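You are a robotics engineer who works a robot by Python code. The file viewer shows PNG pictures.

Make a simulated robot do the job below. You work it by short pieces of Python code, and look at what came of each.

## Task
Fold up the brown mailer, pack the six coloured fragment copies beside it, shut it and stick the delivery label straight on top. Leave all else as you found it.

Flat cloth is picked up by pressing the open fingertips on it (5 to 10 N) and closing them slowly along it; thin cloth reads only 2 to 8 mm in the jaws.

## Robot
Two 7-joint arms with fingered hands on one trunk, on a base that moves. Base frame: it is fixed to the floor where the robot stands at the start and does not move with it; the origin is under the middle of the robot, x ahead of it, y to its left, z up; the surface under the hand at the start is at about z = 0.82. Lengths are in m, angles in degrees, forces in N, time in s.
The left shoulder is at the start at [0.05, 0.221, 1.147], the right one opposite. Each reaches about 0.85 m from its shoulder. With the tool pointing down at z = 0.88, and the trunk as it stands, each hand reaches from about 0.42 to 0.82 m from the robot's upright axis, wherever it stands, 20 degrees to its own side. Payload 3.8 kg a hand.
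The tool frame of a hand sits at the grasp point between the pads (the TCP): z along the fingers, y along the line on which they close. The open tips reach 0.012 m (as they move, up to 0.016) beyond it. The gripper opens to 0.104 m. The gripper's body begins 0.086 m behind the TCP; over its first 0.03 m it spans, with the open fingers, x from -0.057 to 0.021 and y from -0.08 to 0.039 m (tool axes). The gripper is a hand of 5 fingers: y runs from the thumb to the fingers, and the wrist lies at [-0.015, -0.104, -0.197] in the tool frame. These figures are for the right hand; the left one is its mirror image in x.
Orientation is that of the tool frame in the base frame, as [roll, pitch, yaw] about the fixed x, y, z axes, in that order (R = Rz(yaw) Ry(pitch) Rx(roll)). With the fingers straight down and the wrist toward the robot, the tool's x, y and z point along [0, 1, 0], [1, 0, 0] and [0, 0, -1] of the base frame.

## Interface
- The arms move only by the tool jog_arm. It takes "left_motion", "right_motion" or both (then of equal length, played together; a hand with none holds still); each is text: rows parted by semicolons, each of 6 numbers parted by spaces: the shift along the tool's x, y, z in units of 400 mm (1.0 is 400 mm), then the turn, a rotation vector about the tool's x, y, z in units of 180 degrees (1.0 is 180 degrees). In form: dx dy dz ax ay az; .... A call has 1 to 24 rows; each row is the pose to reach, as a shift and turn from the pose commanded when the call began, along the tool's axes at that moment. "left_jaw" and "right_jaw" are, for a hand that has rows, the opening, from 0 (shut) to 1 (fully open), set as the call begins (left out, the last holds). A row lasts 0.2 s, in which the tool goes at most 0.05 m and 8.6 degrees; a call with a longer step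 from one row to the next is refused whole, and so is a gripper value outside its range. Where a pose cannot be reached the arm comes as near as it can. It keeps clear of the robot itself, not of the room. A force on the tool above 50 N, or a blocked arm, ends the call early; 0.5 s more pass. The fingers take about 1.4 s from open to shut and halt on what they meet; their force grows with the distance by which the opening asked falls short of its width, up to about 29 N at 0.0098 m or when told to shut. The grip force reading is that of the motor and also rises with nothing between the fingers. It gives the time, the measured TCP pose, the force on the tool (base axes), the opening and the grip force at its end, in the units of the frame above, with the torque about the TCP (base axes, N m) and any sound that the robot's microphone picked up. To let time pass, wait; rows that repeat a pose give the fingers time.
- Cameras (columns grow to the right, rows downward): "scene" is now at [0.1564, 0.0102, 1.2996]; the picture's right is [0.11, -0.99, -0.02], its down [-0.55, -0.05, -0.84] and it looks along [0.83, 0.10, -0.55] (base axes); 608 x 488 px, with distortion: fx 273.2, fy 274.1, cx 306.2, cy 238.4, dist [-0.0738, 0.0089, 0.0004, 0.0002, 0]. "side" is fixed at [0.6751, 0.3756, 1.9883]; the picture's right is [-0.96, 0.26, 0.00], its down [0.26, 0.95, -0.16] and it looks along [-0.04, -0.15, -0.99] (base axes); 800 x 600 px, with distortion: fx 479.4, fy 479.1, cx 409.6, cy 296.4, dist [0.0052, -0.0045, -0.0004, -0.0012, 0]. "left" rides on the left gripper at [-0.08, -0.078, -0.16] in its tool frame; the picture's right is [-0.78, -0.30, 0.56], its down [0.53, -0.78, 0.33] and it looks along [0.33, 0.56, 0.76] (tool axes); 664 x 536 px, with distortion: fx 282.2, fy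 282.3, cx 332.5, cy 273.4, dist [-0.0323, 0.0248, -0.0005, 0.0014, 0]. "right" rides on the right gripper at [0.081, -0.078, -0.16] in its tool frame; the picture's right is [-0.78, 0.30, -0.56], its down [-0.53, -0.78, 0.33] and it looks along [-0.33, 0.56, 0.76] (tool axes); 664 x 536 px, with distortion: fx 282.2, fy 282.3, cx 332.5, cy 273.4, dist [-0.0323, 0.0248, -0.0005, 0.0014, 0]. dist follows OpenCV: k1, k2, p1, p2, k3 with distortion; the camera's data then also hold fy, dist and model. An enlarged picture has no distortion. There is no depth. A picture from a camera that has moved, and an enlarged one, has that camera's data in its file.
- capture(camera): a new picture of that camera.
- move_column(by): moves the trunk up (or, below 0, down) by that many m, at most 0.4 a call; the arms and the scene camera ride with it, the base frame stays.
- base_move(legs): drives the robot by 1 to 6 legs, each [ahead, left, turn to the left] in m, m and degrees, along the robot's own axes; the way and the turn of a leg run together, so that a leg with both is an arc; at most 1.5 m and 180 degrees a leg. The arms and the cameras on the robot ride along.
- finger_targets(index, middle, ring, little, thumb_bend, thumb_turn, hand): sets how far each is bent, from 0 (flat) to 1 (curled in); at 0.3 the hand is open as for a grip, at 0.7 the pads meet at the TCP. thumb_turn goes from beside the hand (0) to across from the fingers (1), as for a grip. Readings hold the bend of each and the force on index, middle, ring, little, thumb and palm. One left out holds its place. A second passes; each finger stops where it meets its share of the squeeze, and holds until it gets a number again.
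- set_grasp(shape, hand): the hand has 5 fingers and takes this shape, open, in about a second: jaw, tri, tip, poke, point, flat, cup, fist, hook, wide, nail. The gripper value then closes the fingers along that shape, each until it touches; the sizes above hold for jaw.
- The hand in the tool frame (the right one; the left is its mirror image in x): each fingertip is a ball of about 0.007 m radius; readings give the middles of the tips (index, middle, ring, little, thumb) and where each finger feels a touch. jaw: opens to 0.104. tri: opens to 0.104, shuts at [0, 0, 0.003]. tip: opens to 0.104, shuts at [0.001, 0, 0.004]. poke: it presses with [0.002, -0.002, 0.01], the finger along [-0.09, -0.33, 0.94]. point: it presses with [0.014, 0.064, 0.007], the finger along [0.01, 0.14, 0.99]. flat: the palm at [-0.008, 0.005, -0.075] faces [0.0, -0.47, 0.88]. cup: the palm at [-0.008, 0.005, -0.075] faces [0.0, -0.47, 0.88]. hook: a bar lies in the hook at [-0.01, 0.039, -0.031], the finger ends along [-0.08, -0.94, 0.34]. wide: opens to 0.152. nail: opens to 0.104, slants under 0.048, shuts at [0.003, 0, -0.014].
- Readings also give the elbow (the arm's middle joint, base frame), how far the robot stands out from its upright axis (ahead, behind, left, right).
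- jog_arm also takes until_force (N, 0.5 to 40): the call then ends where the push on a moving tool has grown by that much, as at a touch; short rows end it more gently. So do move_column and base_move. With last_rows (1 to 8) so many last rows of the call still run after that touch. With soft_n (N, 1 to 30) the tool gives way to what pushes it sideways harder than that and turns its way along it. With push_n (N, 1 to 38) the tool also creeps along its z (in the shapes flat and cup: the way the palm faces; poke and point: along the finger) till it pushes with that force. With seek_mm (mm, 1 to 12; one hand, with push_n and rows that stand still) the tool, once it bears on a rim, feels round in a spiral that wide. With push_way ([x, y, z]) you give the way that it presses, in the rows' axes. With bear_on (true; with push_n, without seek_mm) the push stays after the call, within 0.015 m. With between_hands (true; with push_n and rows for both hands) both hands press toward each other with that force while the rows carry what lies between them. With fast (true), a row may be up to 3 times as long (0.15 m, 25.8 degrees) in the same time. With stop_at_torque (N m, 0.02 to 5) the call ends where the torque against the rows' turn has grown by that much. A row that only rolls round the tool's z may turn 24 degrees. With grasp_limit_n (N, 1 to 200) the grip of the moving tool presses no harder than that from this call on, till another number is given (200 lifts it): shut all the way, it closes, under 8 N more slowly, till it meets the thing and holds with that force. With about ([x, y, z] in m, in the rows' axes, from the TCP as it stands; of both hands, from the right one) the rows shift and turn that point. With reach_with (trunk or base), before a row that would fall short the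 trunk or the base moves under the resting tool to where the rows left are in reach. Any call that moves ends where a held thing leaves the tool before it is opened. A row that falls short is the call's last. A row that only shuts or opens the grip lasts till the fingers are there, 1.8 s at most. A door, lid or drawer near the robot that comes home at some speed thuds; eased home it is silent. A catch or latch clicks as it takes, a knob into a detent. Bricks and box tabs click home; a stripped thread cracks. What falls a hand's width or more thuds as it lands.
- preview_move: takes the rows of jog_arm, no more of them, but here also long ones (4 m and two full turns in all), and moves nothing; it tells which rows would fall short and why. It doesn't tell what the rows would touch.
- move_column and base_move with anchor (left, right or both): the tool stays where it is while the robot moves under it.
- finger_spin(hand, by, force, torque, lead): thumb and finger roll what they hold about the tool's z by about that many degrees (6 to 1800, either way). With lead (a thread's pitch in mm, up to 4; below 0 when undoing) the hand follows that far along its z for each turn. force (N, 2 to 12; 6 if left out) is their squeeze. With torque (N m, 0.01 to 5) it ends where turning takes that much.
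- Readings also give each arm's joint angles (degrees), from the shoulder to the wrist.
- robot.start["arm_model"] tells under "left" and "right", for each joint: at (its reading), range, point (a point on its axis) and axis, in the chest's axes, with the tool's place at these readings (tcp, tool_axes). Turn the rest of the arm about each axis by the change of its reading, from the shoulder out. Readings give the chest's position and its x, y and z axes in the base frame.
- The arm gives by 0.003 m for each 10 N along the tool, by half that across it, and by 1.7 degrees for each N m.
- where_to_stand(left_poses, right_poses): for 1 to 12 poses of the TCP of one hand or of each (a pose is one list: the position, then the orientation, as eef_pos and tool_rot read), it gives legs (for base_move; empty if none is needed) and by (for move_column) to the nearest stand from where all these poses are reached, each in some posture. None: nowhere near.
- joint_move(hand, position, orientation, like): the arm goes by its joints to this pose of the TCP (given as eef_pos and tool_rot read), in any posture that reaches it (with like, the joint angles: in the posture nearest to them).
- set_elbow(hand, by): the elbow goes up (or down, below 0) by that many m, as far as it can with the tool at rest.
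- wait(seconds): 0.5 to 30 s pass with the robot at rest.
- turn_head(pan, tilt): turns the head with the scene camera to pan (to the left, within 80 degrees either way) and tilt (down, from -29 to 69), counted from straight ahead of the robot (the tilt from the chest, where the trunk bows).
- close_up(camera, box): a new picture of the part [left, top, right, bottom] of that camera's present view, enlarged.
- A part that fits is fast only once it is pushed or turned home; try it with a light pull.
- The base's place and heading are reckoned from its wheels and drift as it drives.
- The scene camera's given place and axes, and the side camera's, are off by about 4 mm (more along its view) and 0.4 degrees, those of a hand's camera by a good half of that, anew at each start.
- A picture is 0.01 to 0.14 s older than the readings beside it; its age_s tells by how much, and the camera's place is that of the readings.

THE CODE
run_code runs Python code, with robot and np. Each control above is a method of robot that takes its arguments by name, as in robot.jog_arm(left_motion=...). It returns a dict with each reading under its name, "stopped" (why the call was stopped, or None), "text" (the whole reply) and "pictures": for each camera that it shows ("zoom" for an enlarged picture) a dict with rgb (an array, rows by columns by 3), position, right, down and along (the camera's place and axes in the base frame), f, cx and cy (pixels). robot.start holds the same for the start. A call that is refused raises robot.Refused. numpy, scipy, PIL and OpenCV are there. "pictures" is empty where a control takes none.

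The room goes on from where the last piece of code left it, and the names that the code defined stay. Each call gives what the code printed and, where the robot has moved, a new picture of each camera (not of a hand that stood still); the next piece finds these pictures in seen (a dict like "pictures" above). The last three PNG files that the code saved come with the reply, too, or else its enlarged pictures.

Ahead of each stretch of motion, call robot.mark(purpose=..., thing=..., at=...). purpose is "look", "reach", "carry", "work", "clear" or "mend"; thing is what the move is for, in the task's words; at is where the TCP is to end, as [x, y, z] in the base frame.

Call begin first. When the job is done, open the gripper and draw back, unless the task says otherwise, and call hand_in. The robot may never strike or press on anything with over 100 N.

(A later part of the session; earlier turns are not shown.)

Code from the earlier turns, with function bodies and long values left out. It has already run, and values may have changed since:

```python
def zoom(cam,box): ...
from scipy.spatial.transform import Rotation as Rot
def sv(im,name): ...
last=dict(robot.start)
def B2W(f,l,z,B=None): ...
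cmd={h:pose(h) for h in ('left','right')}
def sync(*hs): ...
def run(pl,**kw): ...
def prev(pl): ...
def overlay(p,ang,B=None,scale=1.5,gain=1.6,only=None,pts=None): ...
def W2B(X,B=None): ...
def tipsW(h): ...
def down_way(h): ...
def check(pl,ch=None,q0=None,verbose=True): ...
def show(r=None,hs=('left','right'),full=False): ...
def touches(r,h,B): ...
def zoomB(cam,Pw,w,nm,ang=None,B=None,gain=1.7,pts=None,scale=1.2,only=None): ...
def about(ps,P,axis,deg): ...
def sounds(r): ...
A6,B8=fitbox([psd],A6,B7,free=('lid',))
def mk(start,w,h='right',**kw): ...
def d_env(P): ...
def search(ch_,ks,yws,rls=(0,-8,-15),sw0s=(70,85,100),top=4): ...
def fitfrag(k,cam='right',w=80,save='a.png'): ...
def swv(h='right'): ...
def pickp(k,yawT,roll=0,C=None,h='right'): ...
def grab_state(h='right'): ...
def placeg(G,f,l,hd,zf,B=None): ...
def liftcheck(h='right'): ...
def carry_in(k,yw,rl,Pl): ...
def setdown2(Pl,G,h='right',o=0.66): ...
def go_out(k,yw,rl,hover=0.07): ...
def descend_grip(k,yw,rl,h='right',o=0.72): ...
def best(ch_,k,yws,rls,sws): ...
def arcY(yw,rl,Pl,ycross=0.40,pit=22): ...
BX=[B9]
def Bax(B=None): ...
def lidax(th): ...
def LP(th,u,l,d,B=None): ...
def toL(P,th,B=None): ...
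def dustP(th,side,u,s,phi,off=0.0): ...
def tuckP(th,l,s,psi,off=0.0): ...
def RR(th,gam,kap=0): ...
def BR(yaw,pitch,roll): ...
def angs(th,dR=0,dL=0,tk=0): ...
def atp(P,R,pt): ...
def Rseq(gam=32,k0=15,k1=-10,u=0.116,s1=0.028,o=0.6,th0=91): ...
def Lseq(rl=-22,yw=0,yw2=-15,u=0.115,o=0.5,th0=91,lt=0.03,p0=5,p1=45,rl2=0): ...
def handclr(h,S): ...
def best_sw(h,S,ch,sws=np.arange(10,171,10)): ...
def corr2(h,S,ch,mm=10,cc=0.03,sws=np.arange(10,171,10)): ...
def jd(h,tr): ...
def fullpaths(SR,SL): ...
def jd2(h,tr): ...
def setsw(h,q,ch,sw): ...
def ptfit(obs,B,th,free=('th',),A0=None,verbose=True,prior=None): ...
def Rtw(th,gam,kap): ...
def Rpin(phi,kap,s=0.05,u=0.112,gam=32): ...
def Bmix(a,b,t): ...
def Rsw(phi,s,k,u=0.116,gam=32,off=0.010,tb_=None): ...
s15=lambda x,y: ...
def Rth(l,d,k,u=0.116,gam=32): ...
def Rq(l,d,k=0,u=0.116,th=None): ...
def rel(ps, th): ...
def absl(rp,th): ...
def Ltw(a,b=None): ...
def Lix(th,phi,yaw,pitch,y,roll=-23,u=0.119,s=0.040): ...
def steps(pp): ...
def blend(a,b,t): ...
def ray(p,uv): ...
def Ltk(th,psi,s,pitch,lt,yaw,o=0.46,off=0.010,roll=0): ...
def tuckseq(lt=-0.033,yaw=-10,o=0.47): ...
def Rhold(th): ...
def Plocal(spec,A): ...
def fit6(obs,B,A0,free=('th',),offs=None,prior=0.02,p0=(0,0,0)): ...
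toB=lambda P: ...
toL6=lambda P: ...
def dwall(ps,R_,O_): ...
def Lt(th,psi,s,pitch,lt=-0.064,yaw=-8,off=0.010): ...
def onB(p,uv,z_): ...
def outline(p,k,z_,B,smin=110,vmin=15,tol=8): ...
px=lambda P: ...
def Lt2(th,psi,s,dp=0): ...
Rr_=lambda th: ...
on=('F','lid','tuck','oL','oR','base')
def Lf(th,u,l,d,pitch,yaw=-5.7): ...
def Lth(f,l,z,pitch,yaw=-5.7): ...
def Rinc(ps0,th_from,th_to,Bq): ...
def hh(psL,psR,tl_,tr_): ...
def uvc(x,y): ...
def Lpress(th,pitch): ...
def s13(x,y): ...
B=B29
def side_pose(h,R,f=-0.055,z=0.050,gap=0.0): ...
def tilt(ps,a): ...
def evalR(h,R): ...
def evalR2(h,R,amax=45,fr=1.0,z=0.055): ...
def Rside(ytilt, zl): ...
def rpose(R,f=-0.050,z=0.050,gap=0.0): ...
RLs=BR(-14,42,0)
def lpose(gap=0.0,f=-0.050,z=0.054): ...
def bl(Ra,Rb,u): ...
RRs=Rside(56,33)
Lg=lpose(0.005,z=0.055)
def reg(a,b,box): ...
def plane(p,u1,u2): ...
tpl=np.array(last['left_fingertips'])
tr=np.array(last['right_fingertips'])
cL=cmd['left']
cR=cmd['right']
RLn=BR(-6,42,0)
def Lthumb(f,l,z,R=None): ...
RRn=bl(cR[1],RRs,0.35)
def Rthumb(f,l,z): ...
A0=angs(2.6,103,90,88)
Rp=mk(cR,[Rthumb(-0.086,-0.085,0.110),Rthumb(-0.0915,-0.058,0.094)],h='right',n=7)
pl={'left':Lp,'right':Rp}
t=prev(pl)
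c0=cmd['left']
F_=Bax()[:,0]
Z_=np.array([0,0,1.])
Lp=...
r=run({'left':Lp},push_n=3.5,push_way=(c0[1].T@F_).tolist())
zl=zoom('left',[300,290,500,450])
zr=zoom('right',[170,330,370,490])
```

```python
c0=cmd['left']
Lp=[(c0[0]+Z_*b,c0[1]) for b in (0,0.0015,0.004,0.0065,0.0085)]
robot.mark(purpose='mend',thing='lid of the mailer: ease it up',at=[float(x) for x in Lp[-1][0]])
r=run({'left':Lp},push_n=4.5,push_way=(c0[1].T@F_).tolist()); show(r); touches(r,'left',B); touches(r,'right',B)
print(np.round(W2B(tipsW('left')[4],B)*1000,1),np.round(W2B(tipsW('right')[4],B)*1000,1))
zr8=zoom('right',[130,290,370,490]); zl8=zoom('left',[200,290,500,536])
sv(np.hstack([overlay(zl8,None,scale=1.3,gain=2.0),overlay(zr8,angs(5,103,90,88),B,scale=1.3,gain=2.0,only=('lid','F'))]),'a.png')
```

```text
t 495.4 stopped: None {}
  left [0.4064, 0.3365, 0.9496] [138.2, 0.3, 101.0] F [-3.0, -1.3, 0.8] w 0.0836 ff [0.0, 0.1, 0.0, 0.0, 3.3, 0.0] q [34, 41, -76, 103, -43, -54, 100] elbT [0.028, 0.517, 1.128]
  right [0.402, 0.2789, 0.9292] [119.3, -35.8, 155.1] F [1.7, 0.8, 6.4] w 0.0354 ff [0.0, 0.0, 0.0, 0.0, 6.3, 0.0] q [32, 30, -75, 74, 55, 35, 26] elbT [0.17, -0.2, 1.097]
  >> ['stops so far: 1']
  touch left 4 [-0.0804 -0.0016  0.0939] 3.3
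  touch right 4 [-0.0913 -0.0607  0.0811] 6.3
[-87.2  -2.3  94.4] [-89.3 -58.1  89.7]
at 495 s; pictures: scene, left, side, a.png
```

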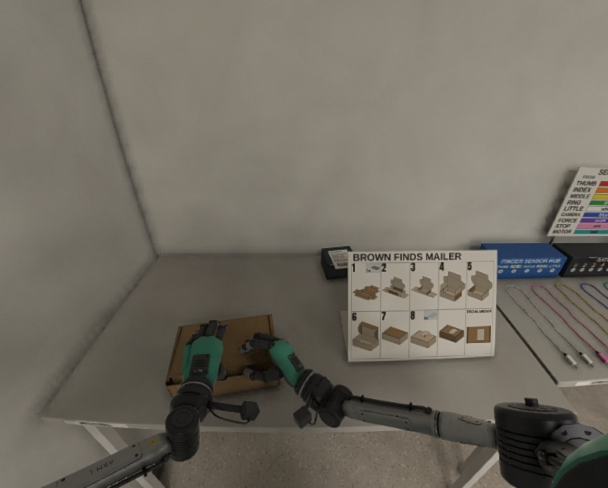

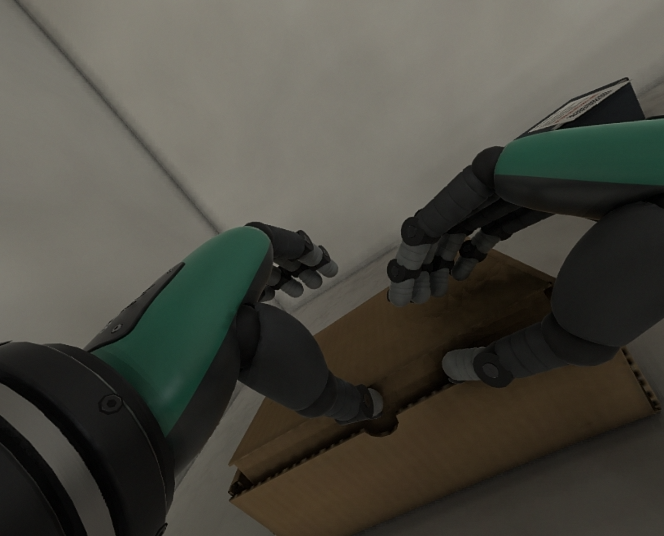

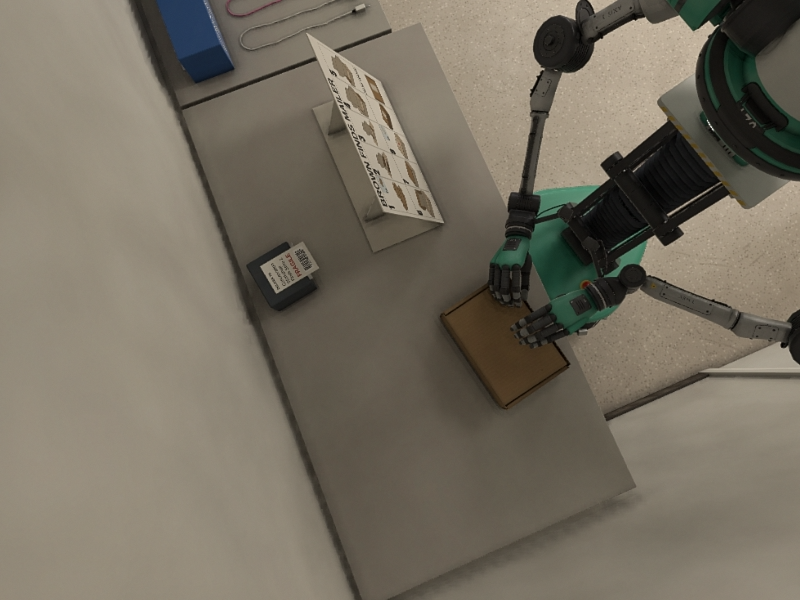

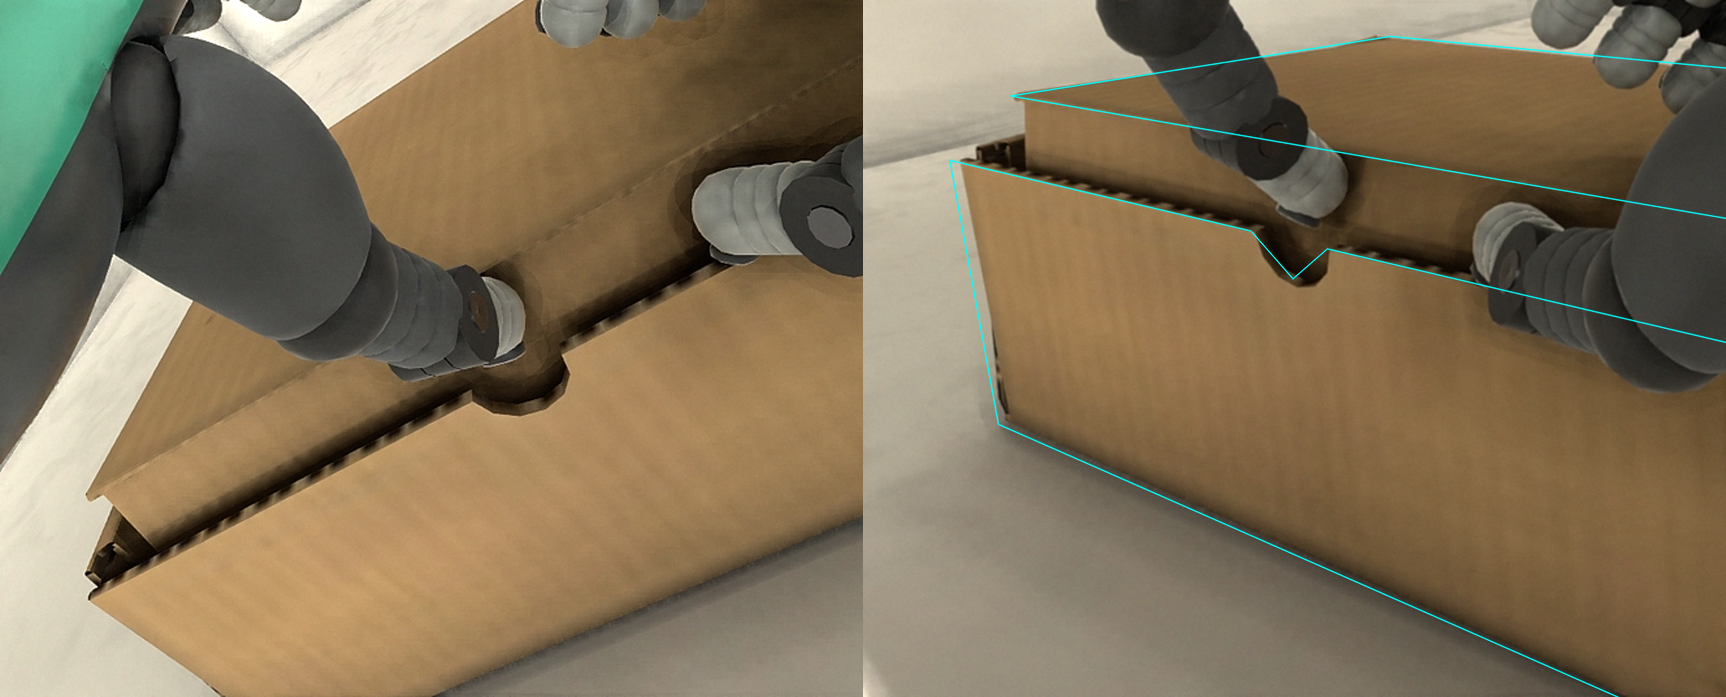

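```python
sync(); cL=cmd['left']; cR=cmd['right']; Lx=Bax()[:,1]
Lp=[(cL[0]-F_*0.012,cL[1]),(cL[0]-F_*0.026+Lx*0.014+Z_*0.006,bl(cL[1],RLs,0.1)),(cL[0]-F_*0.032+Lx*0.042+Z_*0.012,bl(cL[1],RLs,0.25))]
Rp=[(cR[0]+Z_*0.014-F_*0.003,cR[1]),(cR[0]+Z_*0.026-F_*0.008-Lx*0.016,cR[1]),(cR[0]+Z_*0.030-F_*0.008-Lx*0.046,cR[1])]
robot.mark(purpose='mend',thing='mailer: take it by its sides to tip it back',at=[float(x) for x in Lg[0]])
r=run({'left':Lp,'right':Rp}); show(r); sync()
pR=zoom('right',[60,270,460,536]); pL=zoom('left',[170,190,664,536])
ang=angs(5.3,103,90,88)
sv(np.hstack([overlay(pL,ang,B,scale=1.3,gain=1.8,only=on),overlay(pR,ang,B,scale=1.3,gain=1.8,only=on)]),'a.png')
```

```text
t 496.7 stopped: None {}
  left [0.3635, 0.367, 0.9607] [138.1, 0.0, 99.3] F [-0.7, 0.2, -0.3] w 0.0813 ff [0.1, 0.1, 0.1, 0.1, 0.1, 0.0] q [30, 52, -74, 112, -45, -52, 103] elbT [-0.013, 0.549, 1.153]
  right [0.4068, 0.2338, 0.9557] [119.7, -35.7, 155.1] F [0.0, -0.7, -0.2] w 0.0348 ff [0.1, 0.0, 0.0, 0.0, 0.1, 0.0] q [30, 40, -73, 84, 56, 33, 27] elbT [0.162, -0.251, 1.122]
  >> ['stops so far: 1']
at 497 s; pictures: scene, right, left, side, a.png
```

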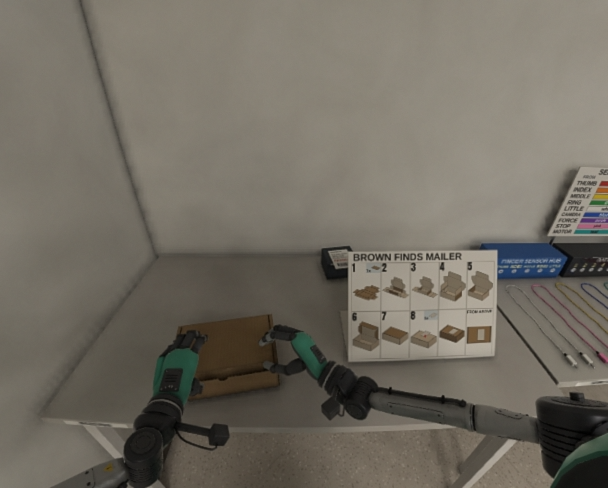

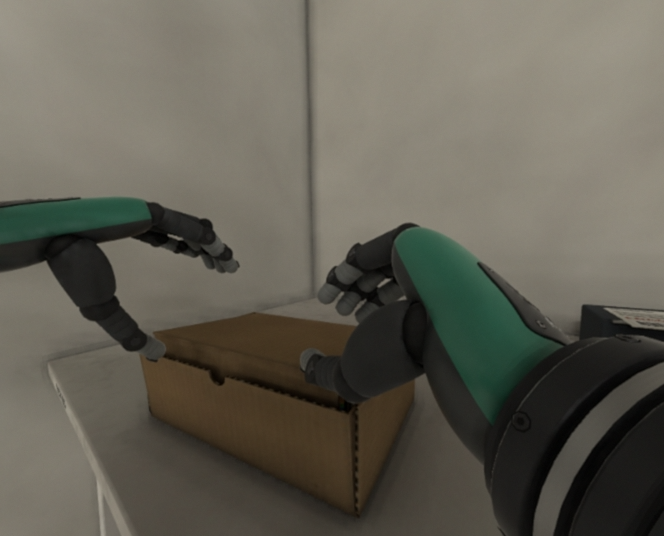

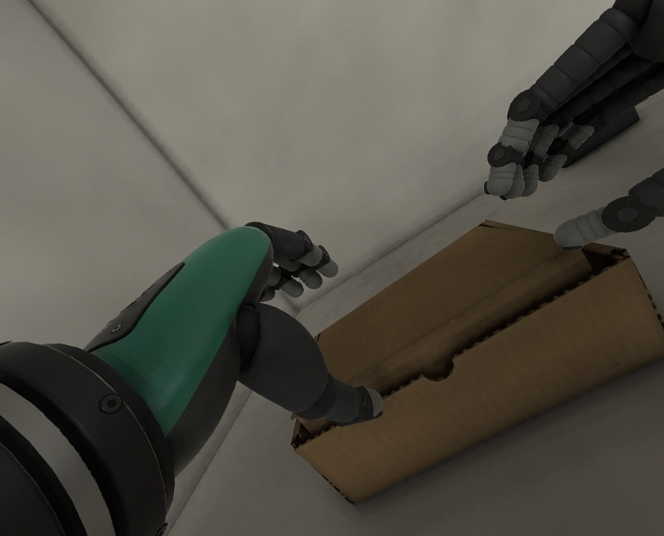

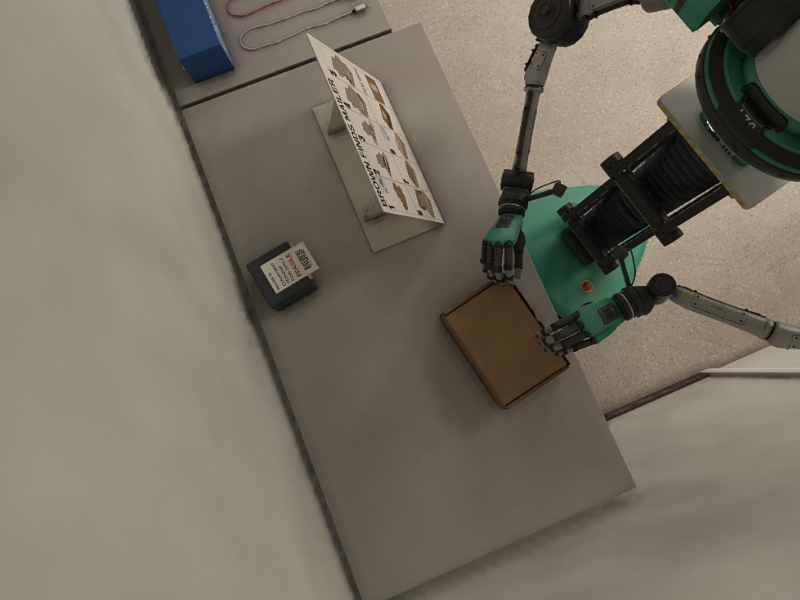

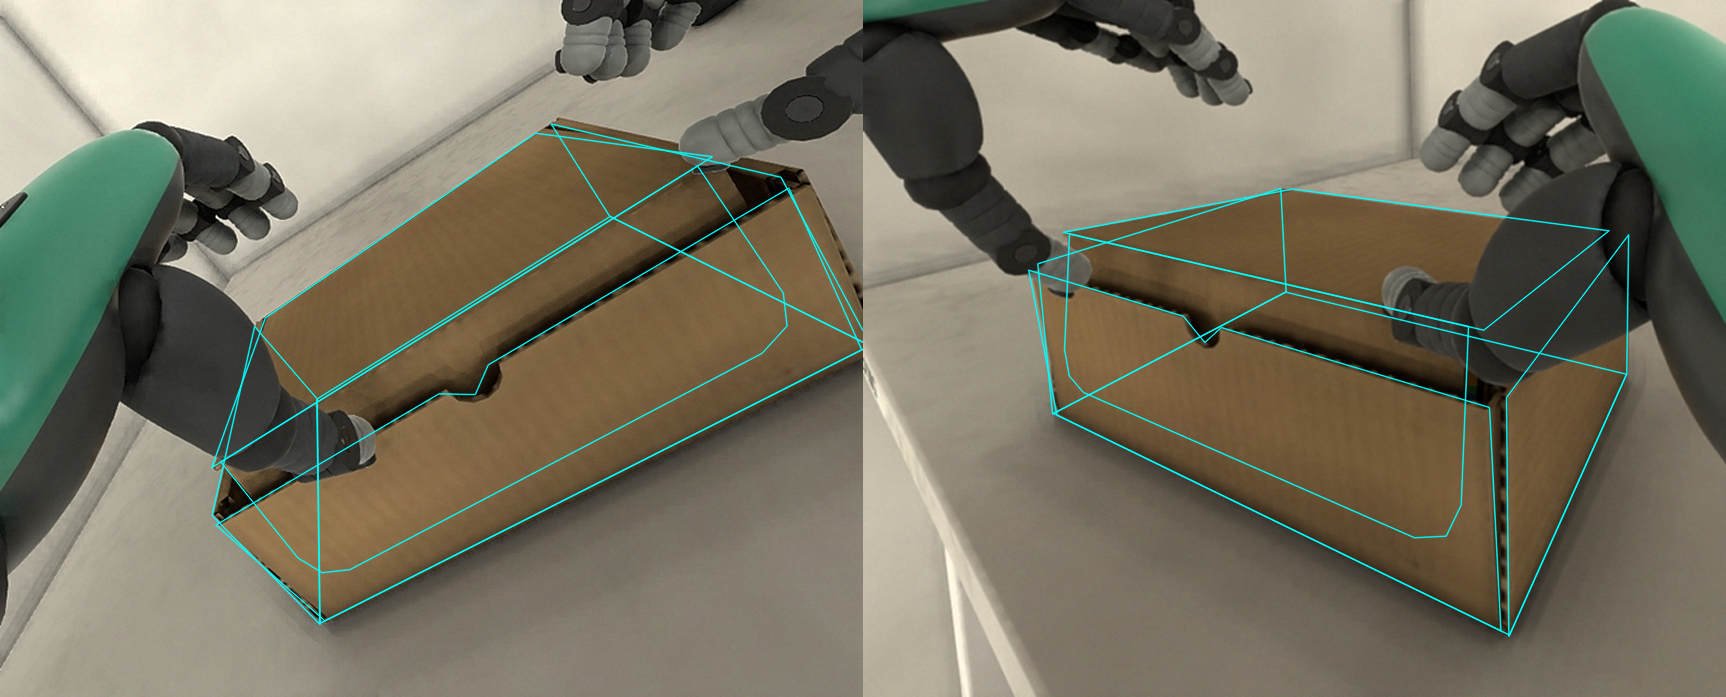

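```python
B30=(B2W(0.0005,-0.0012,0,B=B)[:2],B[1]-0.2); BX[0]=B30; B=B30
PIV=B2W(0.0865,0,0.0,B=B); AXL=Bax()[:,1]
tr=np.array(last['right_fingertips'])
RLs=BR(-14,42,0); RRs=Rside(56,33); Rg=rpose(RRs,z=0.055,gap=0.005); Lg=lpose(0.005,z=0.055)
cL=cmd['left']; cR=cmd['right']
wL=[(B2W(-0.088,0.115,0.135,B=B),bl(cL[1],RLs,0.6)),(B2W(-0.070,0.172,0.100,B=B),RLs),(B2W(-0.058,0.168,0.058,B=B),RLs),Lg]
Lp=mk(cL,wL,h='left',step=0.032)
Rp=mk(cR,[(B2W(-0.066,-0.172,0.118,B=B),bl(cR[1],RRs,0.5)),rpose(RRs,z=0.064,gap=0.030),Rg],h='right',n=len(Lp))
pl={'left':Lp,'right':Rp}; print(steps([cL]+Lp)); print(steps([cR]+Rp))
A0=angs(5.3,103,90,88)
handclr('left',[dict(ps=a,A=A0,o=max(0,0.8-0.14*i)) for i,a in enumerate(Lp)])
handclr('right',[dict(ps=a,A=A0,o=0.34) for a in Rp])
check(pl); t=prev(pl); print(t[:40])
```

```text
[(0.015, 0.7), (0.031, 1.5), (0.031, 1.6), (0.031, 1.1), (0.031, 1.0), (0.029, 0.6), (0.029, 0.0), (0.015, 0.0)]
[(0.011, 0.7), (0.023, 1.5), (0.023, 1.9), (0.021, 3.2), (0.023, 2.4), (0.023, 2.3), (0.02, 1.1), (0.011, 0.0)]
   [0.401 0.333 0.96 ] wr [0.19 0.34 1.04] {'F': (30, 'thumb')}
   [0.393 0.363 0.959] wr [0.18 0.38 1.04] {'F': (31, 'thumb')}
   [0.39  0.393 0.955] wr [0.18 0.41 1.03] {'F': (26, 'thumb'), 'lid': (28, 'thumb'), 'tuck': (28, 'thumb'), 'oL': (31, 'thumb'), 'dL': (33, 'thumb'), 'iL': (33, 'thumb')}
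   [0.394 0.422 0.947] wr [0.19 0.45 1.02] {'F': (23, 'thumb'), 'oL': (23, 'thumb'), 'lid': (26, 'thumb'), 'iL': (28, 'thumb'), 'dL': (30, 'thumb'), 'tuck': (31, 'thumb')}
   [0.398 0.448 0.931] wr [0.19 0.48 1.01] {'oL': (33, 'thumb')}
   [0.402 0.454 0.903] wr [0.19 0.48 0.98] {'oL': (26, 'f0'), 'iL': (32, 'f0')}
   [0.413 0.449 0.876] wr [0.21 0.48 0.95] {'oL': (18, 'f0'), 'iL': (25, 'f0'), 'lid': (29, 'f0'), 'dL': (29, 'f0')}
   [0.416 0.435 0.873] wr [0.21 0.47 0.95] {'oL': (3, 'f0'), 'iL': (10, 'f0'), 'lid': (14, 'f0'), 'dL': (14, 'f0'), 'F': (22, 'thumb'), 'tuck': (22, 'f0')}
   [0.436 0.17  0.955] wr [ 0.33 -0.03  0.95] {'lid': (18, 'thumb'), 'tuck': (18, 'thumb'), 'dR': (23, 'thumb'), 'F': (26, 'thumb'), 'oR': (30, 'thumb'), 'iR': (30, 'thumb')}
   [0.443 0.148 0.953] wr [ 0.33 -0.05  0.95] {'lid': (21, 'thumb'), 'tuck': (24, 'thumb'), 'F': (25, 'thumb'), 'dR': (25, 'thumb'), 'oR': (25, 'thumb'), 'iR': (28, 'thumb')}
   [0.451 0.127 0.948] wr [ 0.34 -0.07  0.95] {'oR': (30, 'thumb'), 'F': (32, 'thumb'), 'lid': (34, 'thumb')}
   [0.462 0.116 0.934] wr [ 0.35 -0.08  0.94] {'oR': (34, 'thumb')}
   [0.47  0.116 0.913] wr [ 0.35 -0.07  0.92] {'oR': (32, 'thumb')}
   [0.475 0.117 0.891] wr [ 0.35 -0.07  0.9 ] {'oR': (30, 'thumb')}
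   [0.474 0.133 0.877] wr [ 0.35 -0.05  0.89] {'oR': (15, 'thumb'), 'iR': (22, 'thumb'), 'F': (23, 'thumb'), 'tab': (30, 'wrist'), 'dR': (31, 'f0'), 'lid': (33, 'f0'), 'tuck': (34, 'thumb')}
   [0.472 0.144 0.875] wr [ 0.35 -0.04  0.89] {'oR': (4, 'thumb'), 'iR': (10, 'thumb'), 'F': (14, 'thumb'), 'dR': (21, 'f0'), 'tuck': (24, 'thumb'), 'lid': (25, 'f0'), 'tab': (28, 'wrist'), 'base': (31, 'thumb')}
8 rows {'ik_left': (-0.0, 7, 0.0), 'lim_left': (24.045, 6), 'ik_right': (-0.0, 7, 0.0), 'lim_right': (55.667, 7), 'wall': (0.102, 3, 'left', 'elbow'), 'backwall': (0.484, 5, 'right', 'f2'), 'card': (0.047, 5, 'right', 'palm2'), 'table': (0.026, 7, 'right', 'fore'), 'hands': (0.135, 0, 'f0', 'f0')} {'left': [27, 56, -73, 87, -81, -33, 145], 'right': [32, 33, -77, 63, 55, 39, 43]}
every row is in reach
left fingertips at
at 497 s; pictures: scene, side
```

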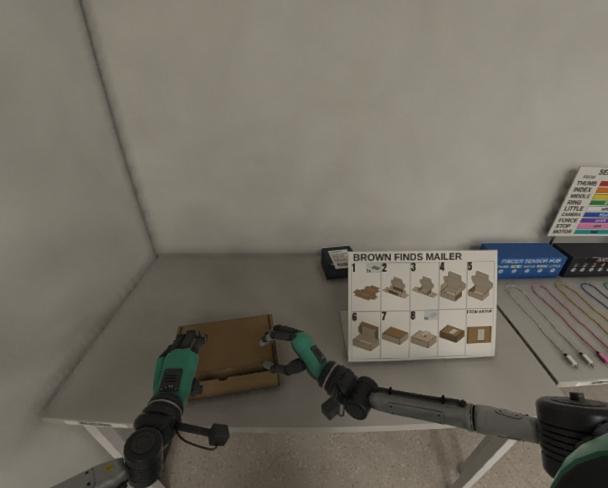

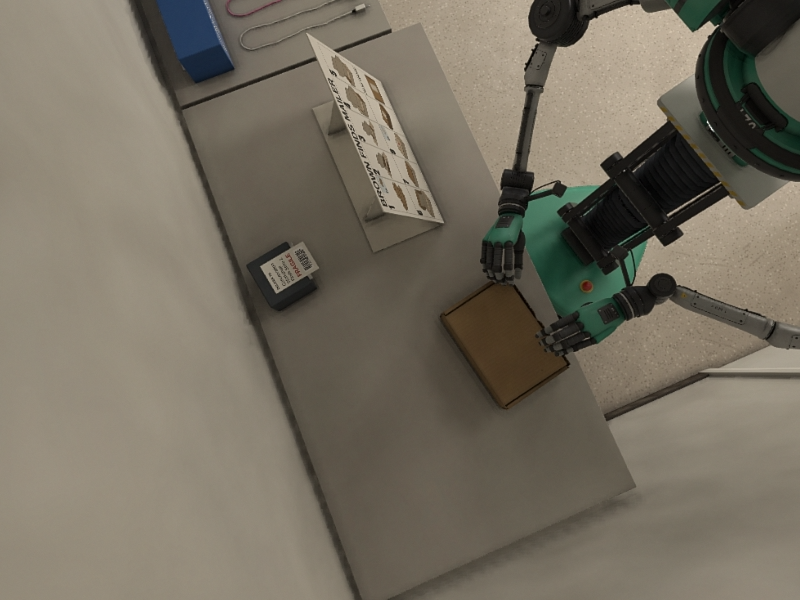

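```python
r=run(pl,left_jaw=0.0); show(r); touches(r,'left',B); touches(r,'right',B)
print(np.round(W2B(tipsW('left'),B)*1000,1),np.round(W2B(tipsW('right'),B)*1000,1))
zs=zoomB('side',B2W(-0.03,0,0.05,B=B),95,'a.png',None,gain=1.7,scale=1.3)
def tiltpl(angles,fr=0.35,L0=None,R0=None):
    L0=L0 or cmd['left']; R0=R0 or cmd['right']; Pl=L0[0]+L0[1]@np.array(last['left_fingertips'][0]); tl0=np.array(last['left_fingertips'][0])
    return {'left':[atp(tilt((Pl,L0[1]),a)[0],tilt(L0,a*fr)[1],tl0) for a in angles],'right':[tilt(R0,a) for a in angles]}
aa=[1.5,5,9,13,17,21,25,28,31,33.5,36,38.5,41,43,45,46]
tp_=tiltpl(aa); check(tp_); print(prev(tp_)[:300])
```

```text
t 498.7 stopped: None {}
  left [0.3606, 0.4825, 0.874] [138.0, 0.0, 92.5] F [-0.6, 0.2, -0.8] w 0.0342 ff [0.1, 0.0, 0.1, 0.0, 0.1, 0.1] q [29, 55, -75, 86, -82, -33, 146] elbT [-0.023, 0.56, 1.162]
  right [0.448, 0.2006, 0.8771] [126.4, -46.4, 144.7] F [-0.2, -0.1, -0.9] w 0.0346 ff [0.0, 0.1, 0.0, 0.0, 0.0, 0.0] q [31, 33, -76, 64, 55, 38, 43] elbT [0.17, -0.22, 1.102]
  >> ['stops so far: 1']
[[-39.4 137.5  63.2]
 [-33.  154.1  67.9]
 [-30.7 169.8  68.7]
 [-21.3 182.8  91.9]
 [-70.6 152.3  35.4]] [[ -33.4 -142.4   73. ]
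 [ -26.5 -152.9   61.1]
 [ -20.4 -164.    51. ]
 [ -17.3 -183.    46. ]
 [ -71.5 -142.4   41.4]]
16 rows {'ik_left': (-0.0, 15, 0.0), 'lim_left': (27.723, 0), 'ik_right': (-0.0, 15, 0.0), 'lim_right': (6.759, 15), 'wall': (0.116, 8, 'left', 'elbow'), 'backwall': (0.396, 15, 'right', 'f1'), 'card': (0.057, 15, 'right', 'palm2'), 'table': (0.034, 0, 'right', 'j6'), 'hands': (0.266, 8, 'f0', 'f0')} {'left': [63, 56, -94, 86, -13, -16, 101], 'right': [90, 25, -140, 68, 69, 15, 115]}
every row is in reach
left fingertips at the last pose, as now bent (base frame): [[0.444, 0.502, 0.95], [0.446, 0.519, 0.951], [0.441, 0.535, 0.952], [0.469, 0.554, 0.98], [0.43, 0.507, 0.944]]
right fingertips at the last pose, as now bent (base frame): [[0.55, 0.236, 0.954], [0.549, 0.225, 0.941]
at 500 s; pictures: scene, right, left, side, a.png
```

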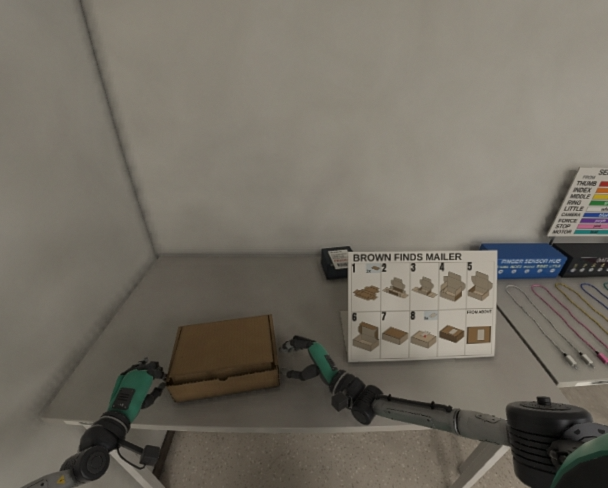

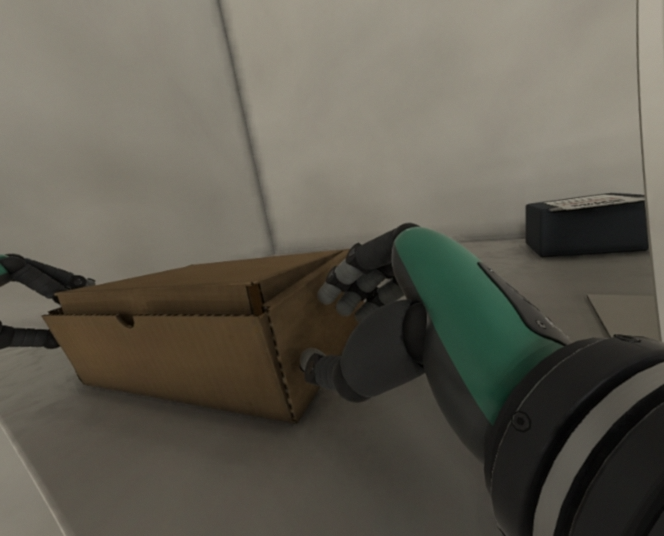

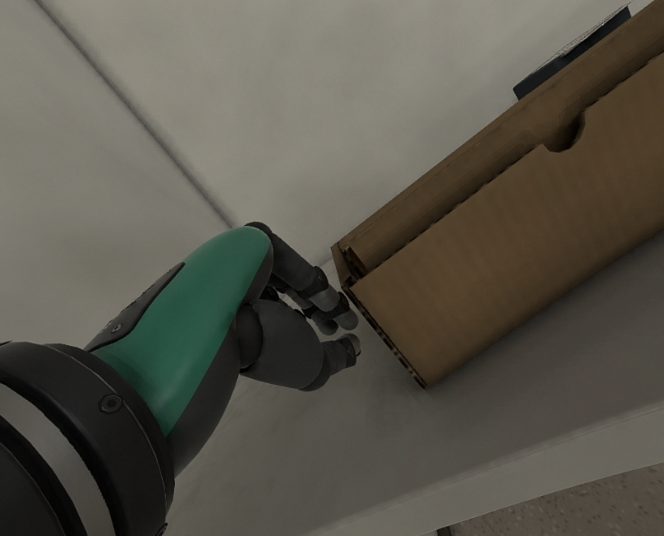

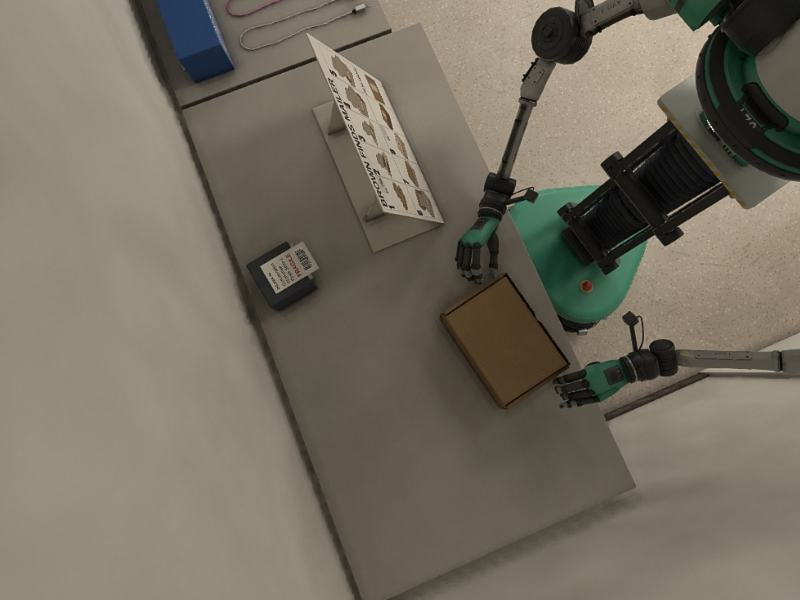

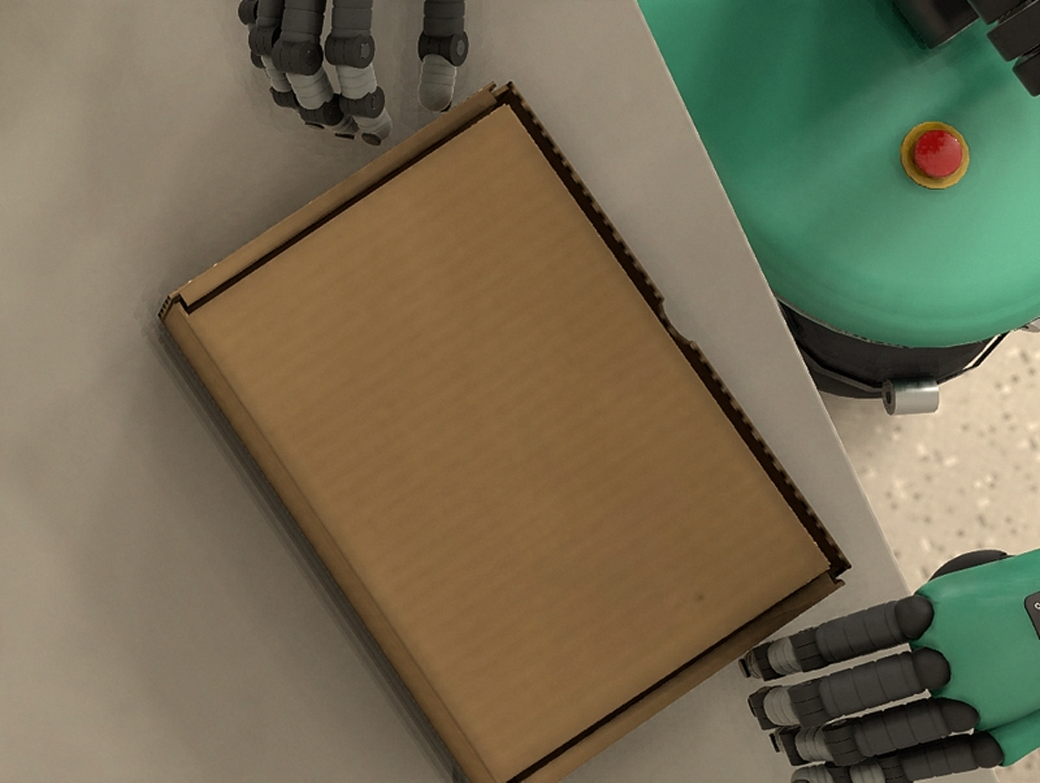

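```python
robot.mark(purpose='mend',thing='mailer: hold it between the hands',at=[float(x) for x in cmd['right'][0]+AXL*0.005])
r=run({'left':[cmd['left']]*5,'right':[cmd['right']]*5},push_n=6,between_hands=True); show(r); touches(r,'left',B); touches(r,'right',B)
print(np.round(W2B(tipsW('left'),B)*1000,1),np.round(W2B(tipsW('right'),B)*1000,1))
print(r['text'][-600:])
```

```text
t 501.5 stopped: None {}
  left [0.3634, 0.4802, 0.8729] [137.9, -0.1, 92.7] F [-1.4, 4.3, 0.6] w 0.0 ff [4.5, 0.1, 0.1, 0.0, 0.0, 0.0] q [29, 55, -74, 86, -80, -33, 144] elbT [-0.022, 0.557, 1.158]
  right [0.4466, 0.2054, 0.8769] [126.9, -46.2, 144.3] F [0.9, -4.5, 0.4] w 0.0331 ff [0.0, 0.0, 0.1, 0.0, 5.3, 0.1] q [31, 32, -76, 64, 55, 37, 42] elbT [0.17, -0.217, 1.104]
  >> ['stops so far: 1']
  touch left 0 [-0.0556  0.1307  0.0704] 4.5
  touch right 4 [-0.0706 -0.1282  0.0386] 5.3
[[-48.7 137.5  52.5]
 [-47.  155.9  51.4]
 [-43.1 171.1  55.4]
 [-19.7 182.8  89.4]
 [-53.7 146.5  49.1]] [[ -33.3 -137.3   72.7]
 [ -26.4 -147.9   60.8]
 [ -20.4 -159.    50.8]
 [ -17.3 -178.1   45.9]
 [ -70.2 -137.4   42.6]]
0.0029]]
right_touch: [-, -, -, -, [0.0021, -0.0267, 0.0121]]
right_joint angles: [31.1, 32.4, -75.7, 64.4, 54.9, 37.4, 42.1]
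right_elbow: [0.1959, -0.1943, 1.1039]
left joints allow a turn about the tool's z of: [100.0, -240.0]
right joints allow a turn about the tool's z of: [30.0, -40.0]
trunk travel left (down, up): [-0.395, 0.061]
robot x, y, heading: [-0.057, 0.0949, 18.4]
stands out: [0.565, 0.333, 0.514, 0.426]
chest position: [-0.0862, 0.0875, 1.3261]
chest axes: [[0.9506, 0.3104, -0.0109], [-0.3104, 0.9506, 0.0], [0.0104, 0.0034, 0.9999]]
head pan, tilt: [-12.0, 30.1]
stops so far: 1
at 502 s; pictures: scene, right, left, side
```

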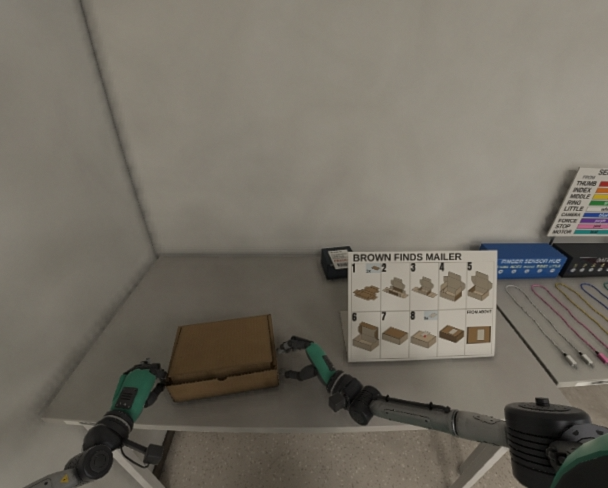

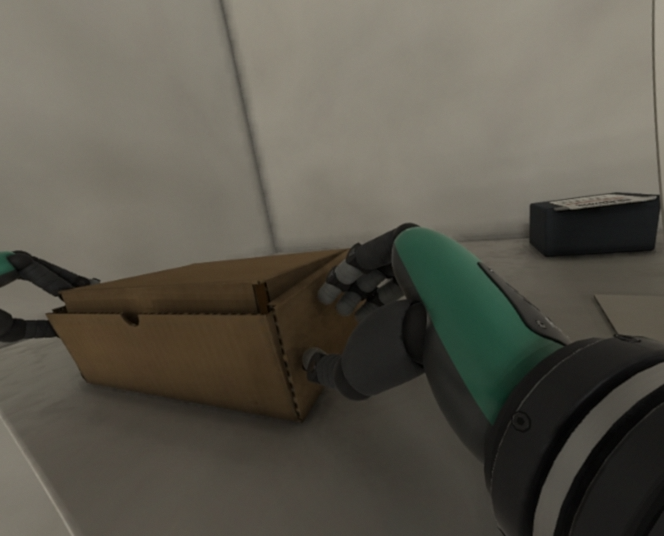

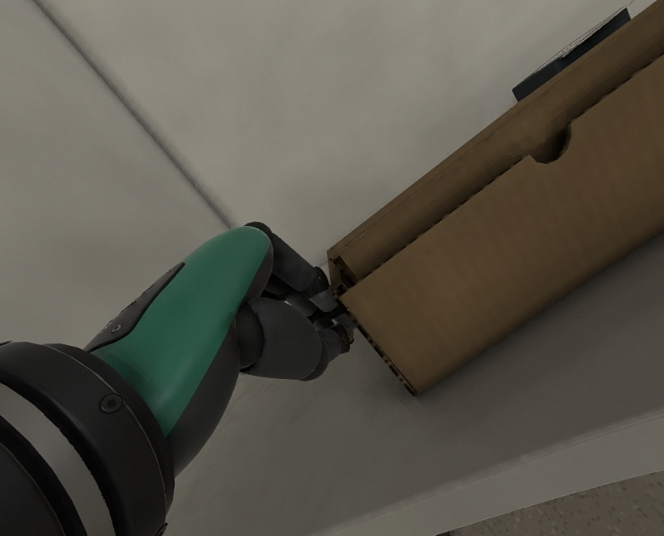

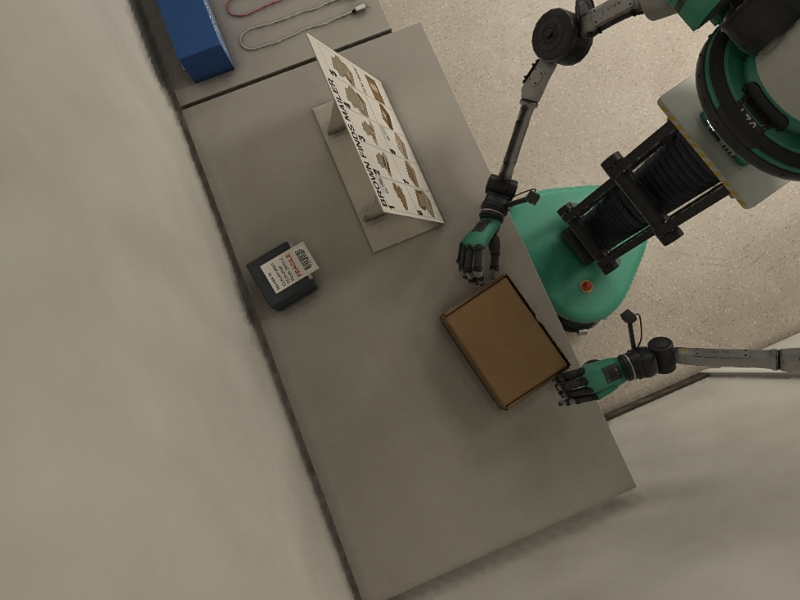

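```python
sync(); L0=cmd['left']; R0=cmd['right']
tcL=np.array(last['left_touch'][0]); tcR=np.array(last['right_touch'][4]); PcL=L0[0]+L0[1]@tcL; PcR=R0[0]+R0[1]@tcR
d=tipsW('right')[0]-tipsW('right')[4]; ax=np.cross(d,AXL); ax/=np.linalg.norm(ax)
R1=about(R0,PcR,ax,1.6); print(np.round(W2B(R1[0]+np.array(last['right_fingertips'])[[0,4]]@R1[1].T,B)*1000,1))
def tiltpl(angles,fr=0.4):
    return {'left':[atp(tilt((PcL,L0[1]),a)[0],tilt(L0,a*fr)[1],tcL) for a in angles],'right':[tilt(R1,a) for a in angles]}
aa=[0,1.5,5,9,13,17,21,24,27,29.5,32,34.5,37,39.5,42,44,45.5,46,46,46]
tp_=tiltpl(aa); t=prev(tp_); print(t[:40]); assert t.startswith('every row')
robot.mark(purpose='mend',thing='mailer: tip it back so the fragments slide off the front wall',at=[float(x) for x in tp_['right'][-1][0]])
r=run(tp_,push_n=7,between_hands=True); show(r); touches(r,'left',B); touches(r,'right',B)
print(r.get('left_mean force'),r.get('right_mean force'),r['left_wrist_torque'],r['right_wrist_torque'])
zs=zoomB('scene',B2W(0,0,0.07,B=B),80,'a.png',None,gain=1.7,scale=1.5)
```

```text
[[ -33.1 -135.9   72.9]
 [ -70.  -137.4   42.7]]
every row is in reach
left fingertips at
t 506.1 stopped: None {}
  left [0.4469, 0.506, 0.9531] [155.6, 4.0, 93.6] F [-2.4, 7.9, 0.0] w 0.0 ff [5.9, 0.0, 0.0, 0.1, 0.0, 0.1] q [67, 54, -98, 85, -4, -16, 95] elbT [0.056, 0.569, 1.241]
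  right [0.5273, 0.2297, 0.9572] [-159.3, -53.7, 85.8] F [1.7, -5.8, -1.3] w 0.0337 ff [3.6, 0.1, 0.0, 0.1, 3.3, 0.0] q [91, 24, -142, 67, 65, 16, 120] elbT [0.295, -0.159, 1.302]
  >> ['stops so far: 1']
  touch left 0 [0.0379 0.1319 0.1515] 5.9
  touch right 0 [ 0.0581 -0.1289  0.1334] 3.6
  touch right 4 [ 0.0039 -0.1287  0.1387] 3.3
[-2.12, 6.59, -0.68] [1.91, -6.52, -1.04] [-0.09, -0.01, -0.01] [-0.04, -0.03, -0.02]
at 506 s; pictures: scene, right, left, side, a.png
```

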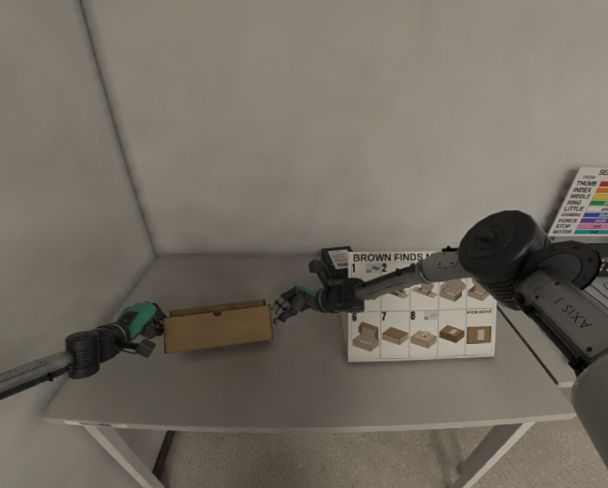

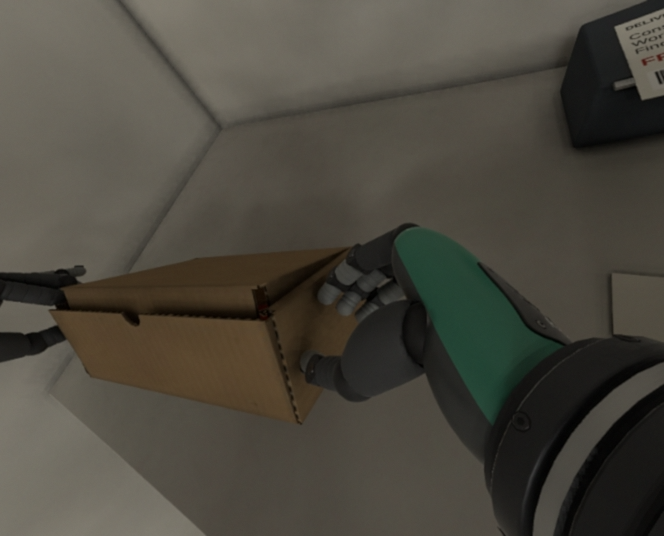

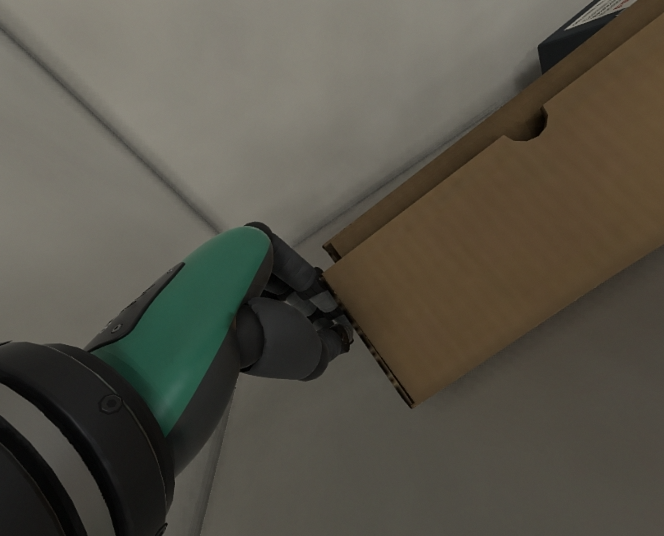

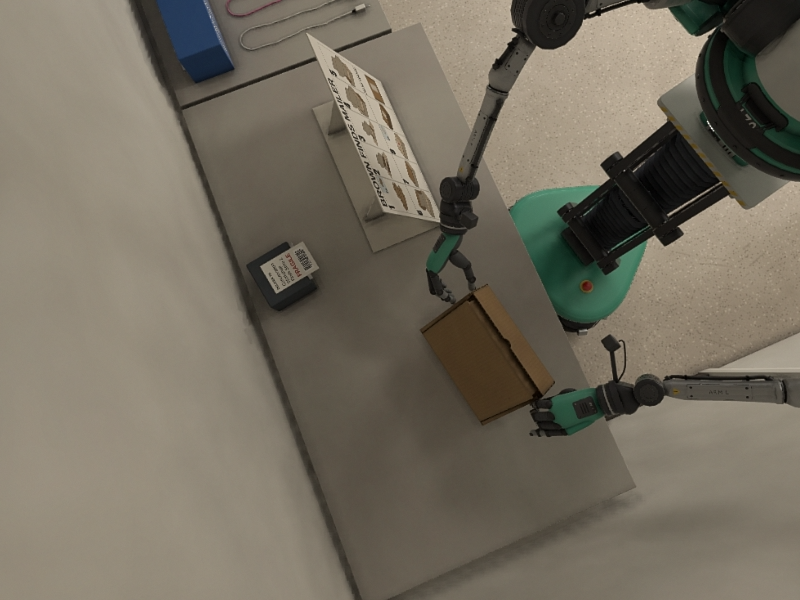

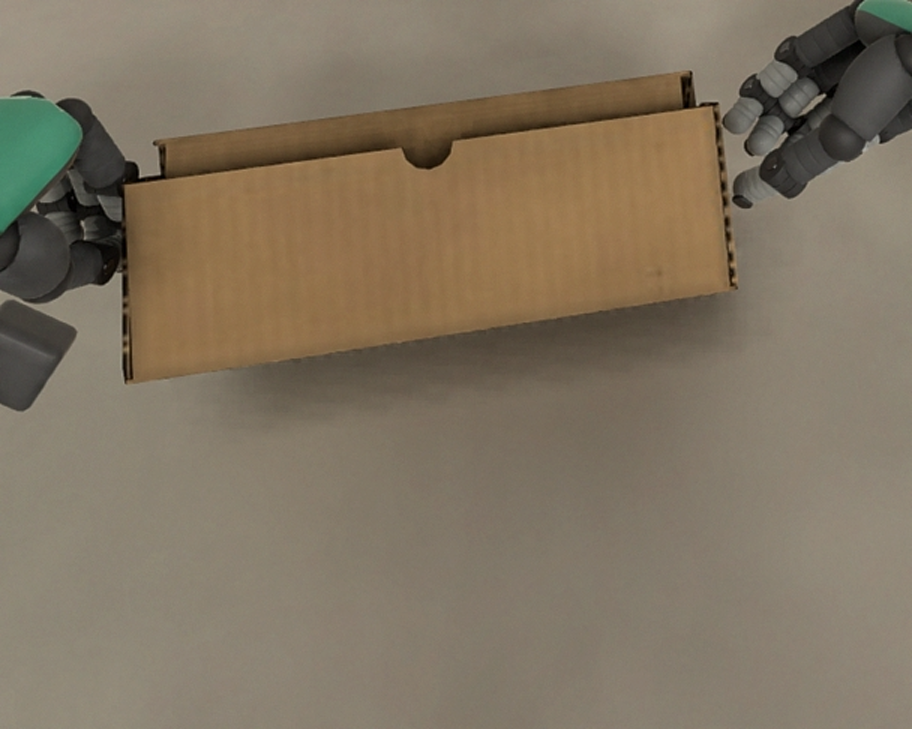

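```python
zw=zoom('right',[235,272,295,332]); sv(overlay(zw,None,scale=1.4,gain=2.6),'a.png')
print(last.get('heard'),sounds(r) if callable(sounds) else '')
# where do rays through the window meet the (tilted) floor?
Q=Rot.from_rotvec(-np.radians(46)*AXL).as_matrix()
def floorpt(p,uv,z=0.016):
    c,v=ray(p,np.array([uv])); c=W2B(PIV+Q@(c-PIV),B); v=Bax().T@(Q@v[0]); return np.round((c+v*(z-c[2])/v[2])*1000)
for uv in ((330,200),(330,300),(330,400)): print(uv,floorpt(zw,uv))
```

```text
click, click ["left joints allow a turn about the tool's z of: [100.0, -170.0]", "right joints allow a turn about the tool's z of: [10.0, -50.0]", 'stops so far: 1']
(330, 200) [117.  44.  16.]
(330, 300) [76. 14. 16.]
(330, 400) [ 43. -10.  16.]
at 506 s; pictures: a.png
```

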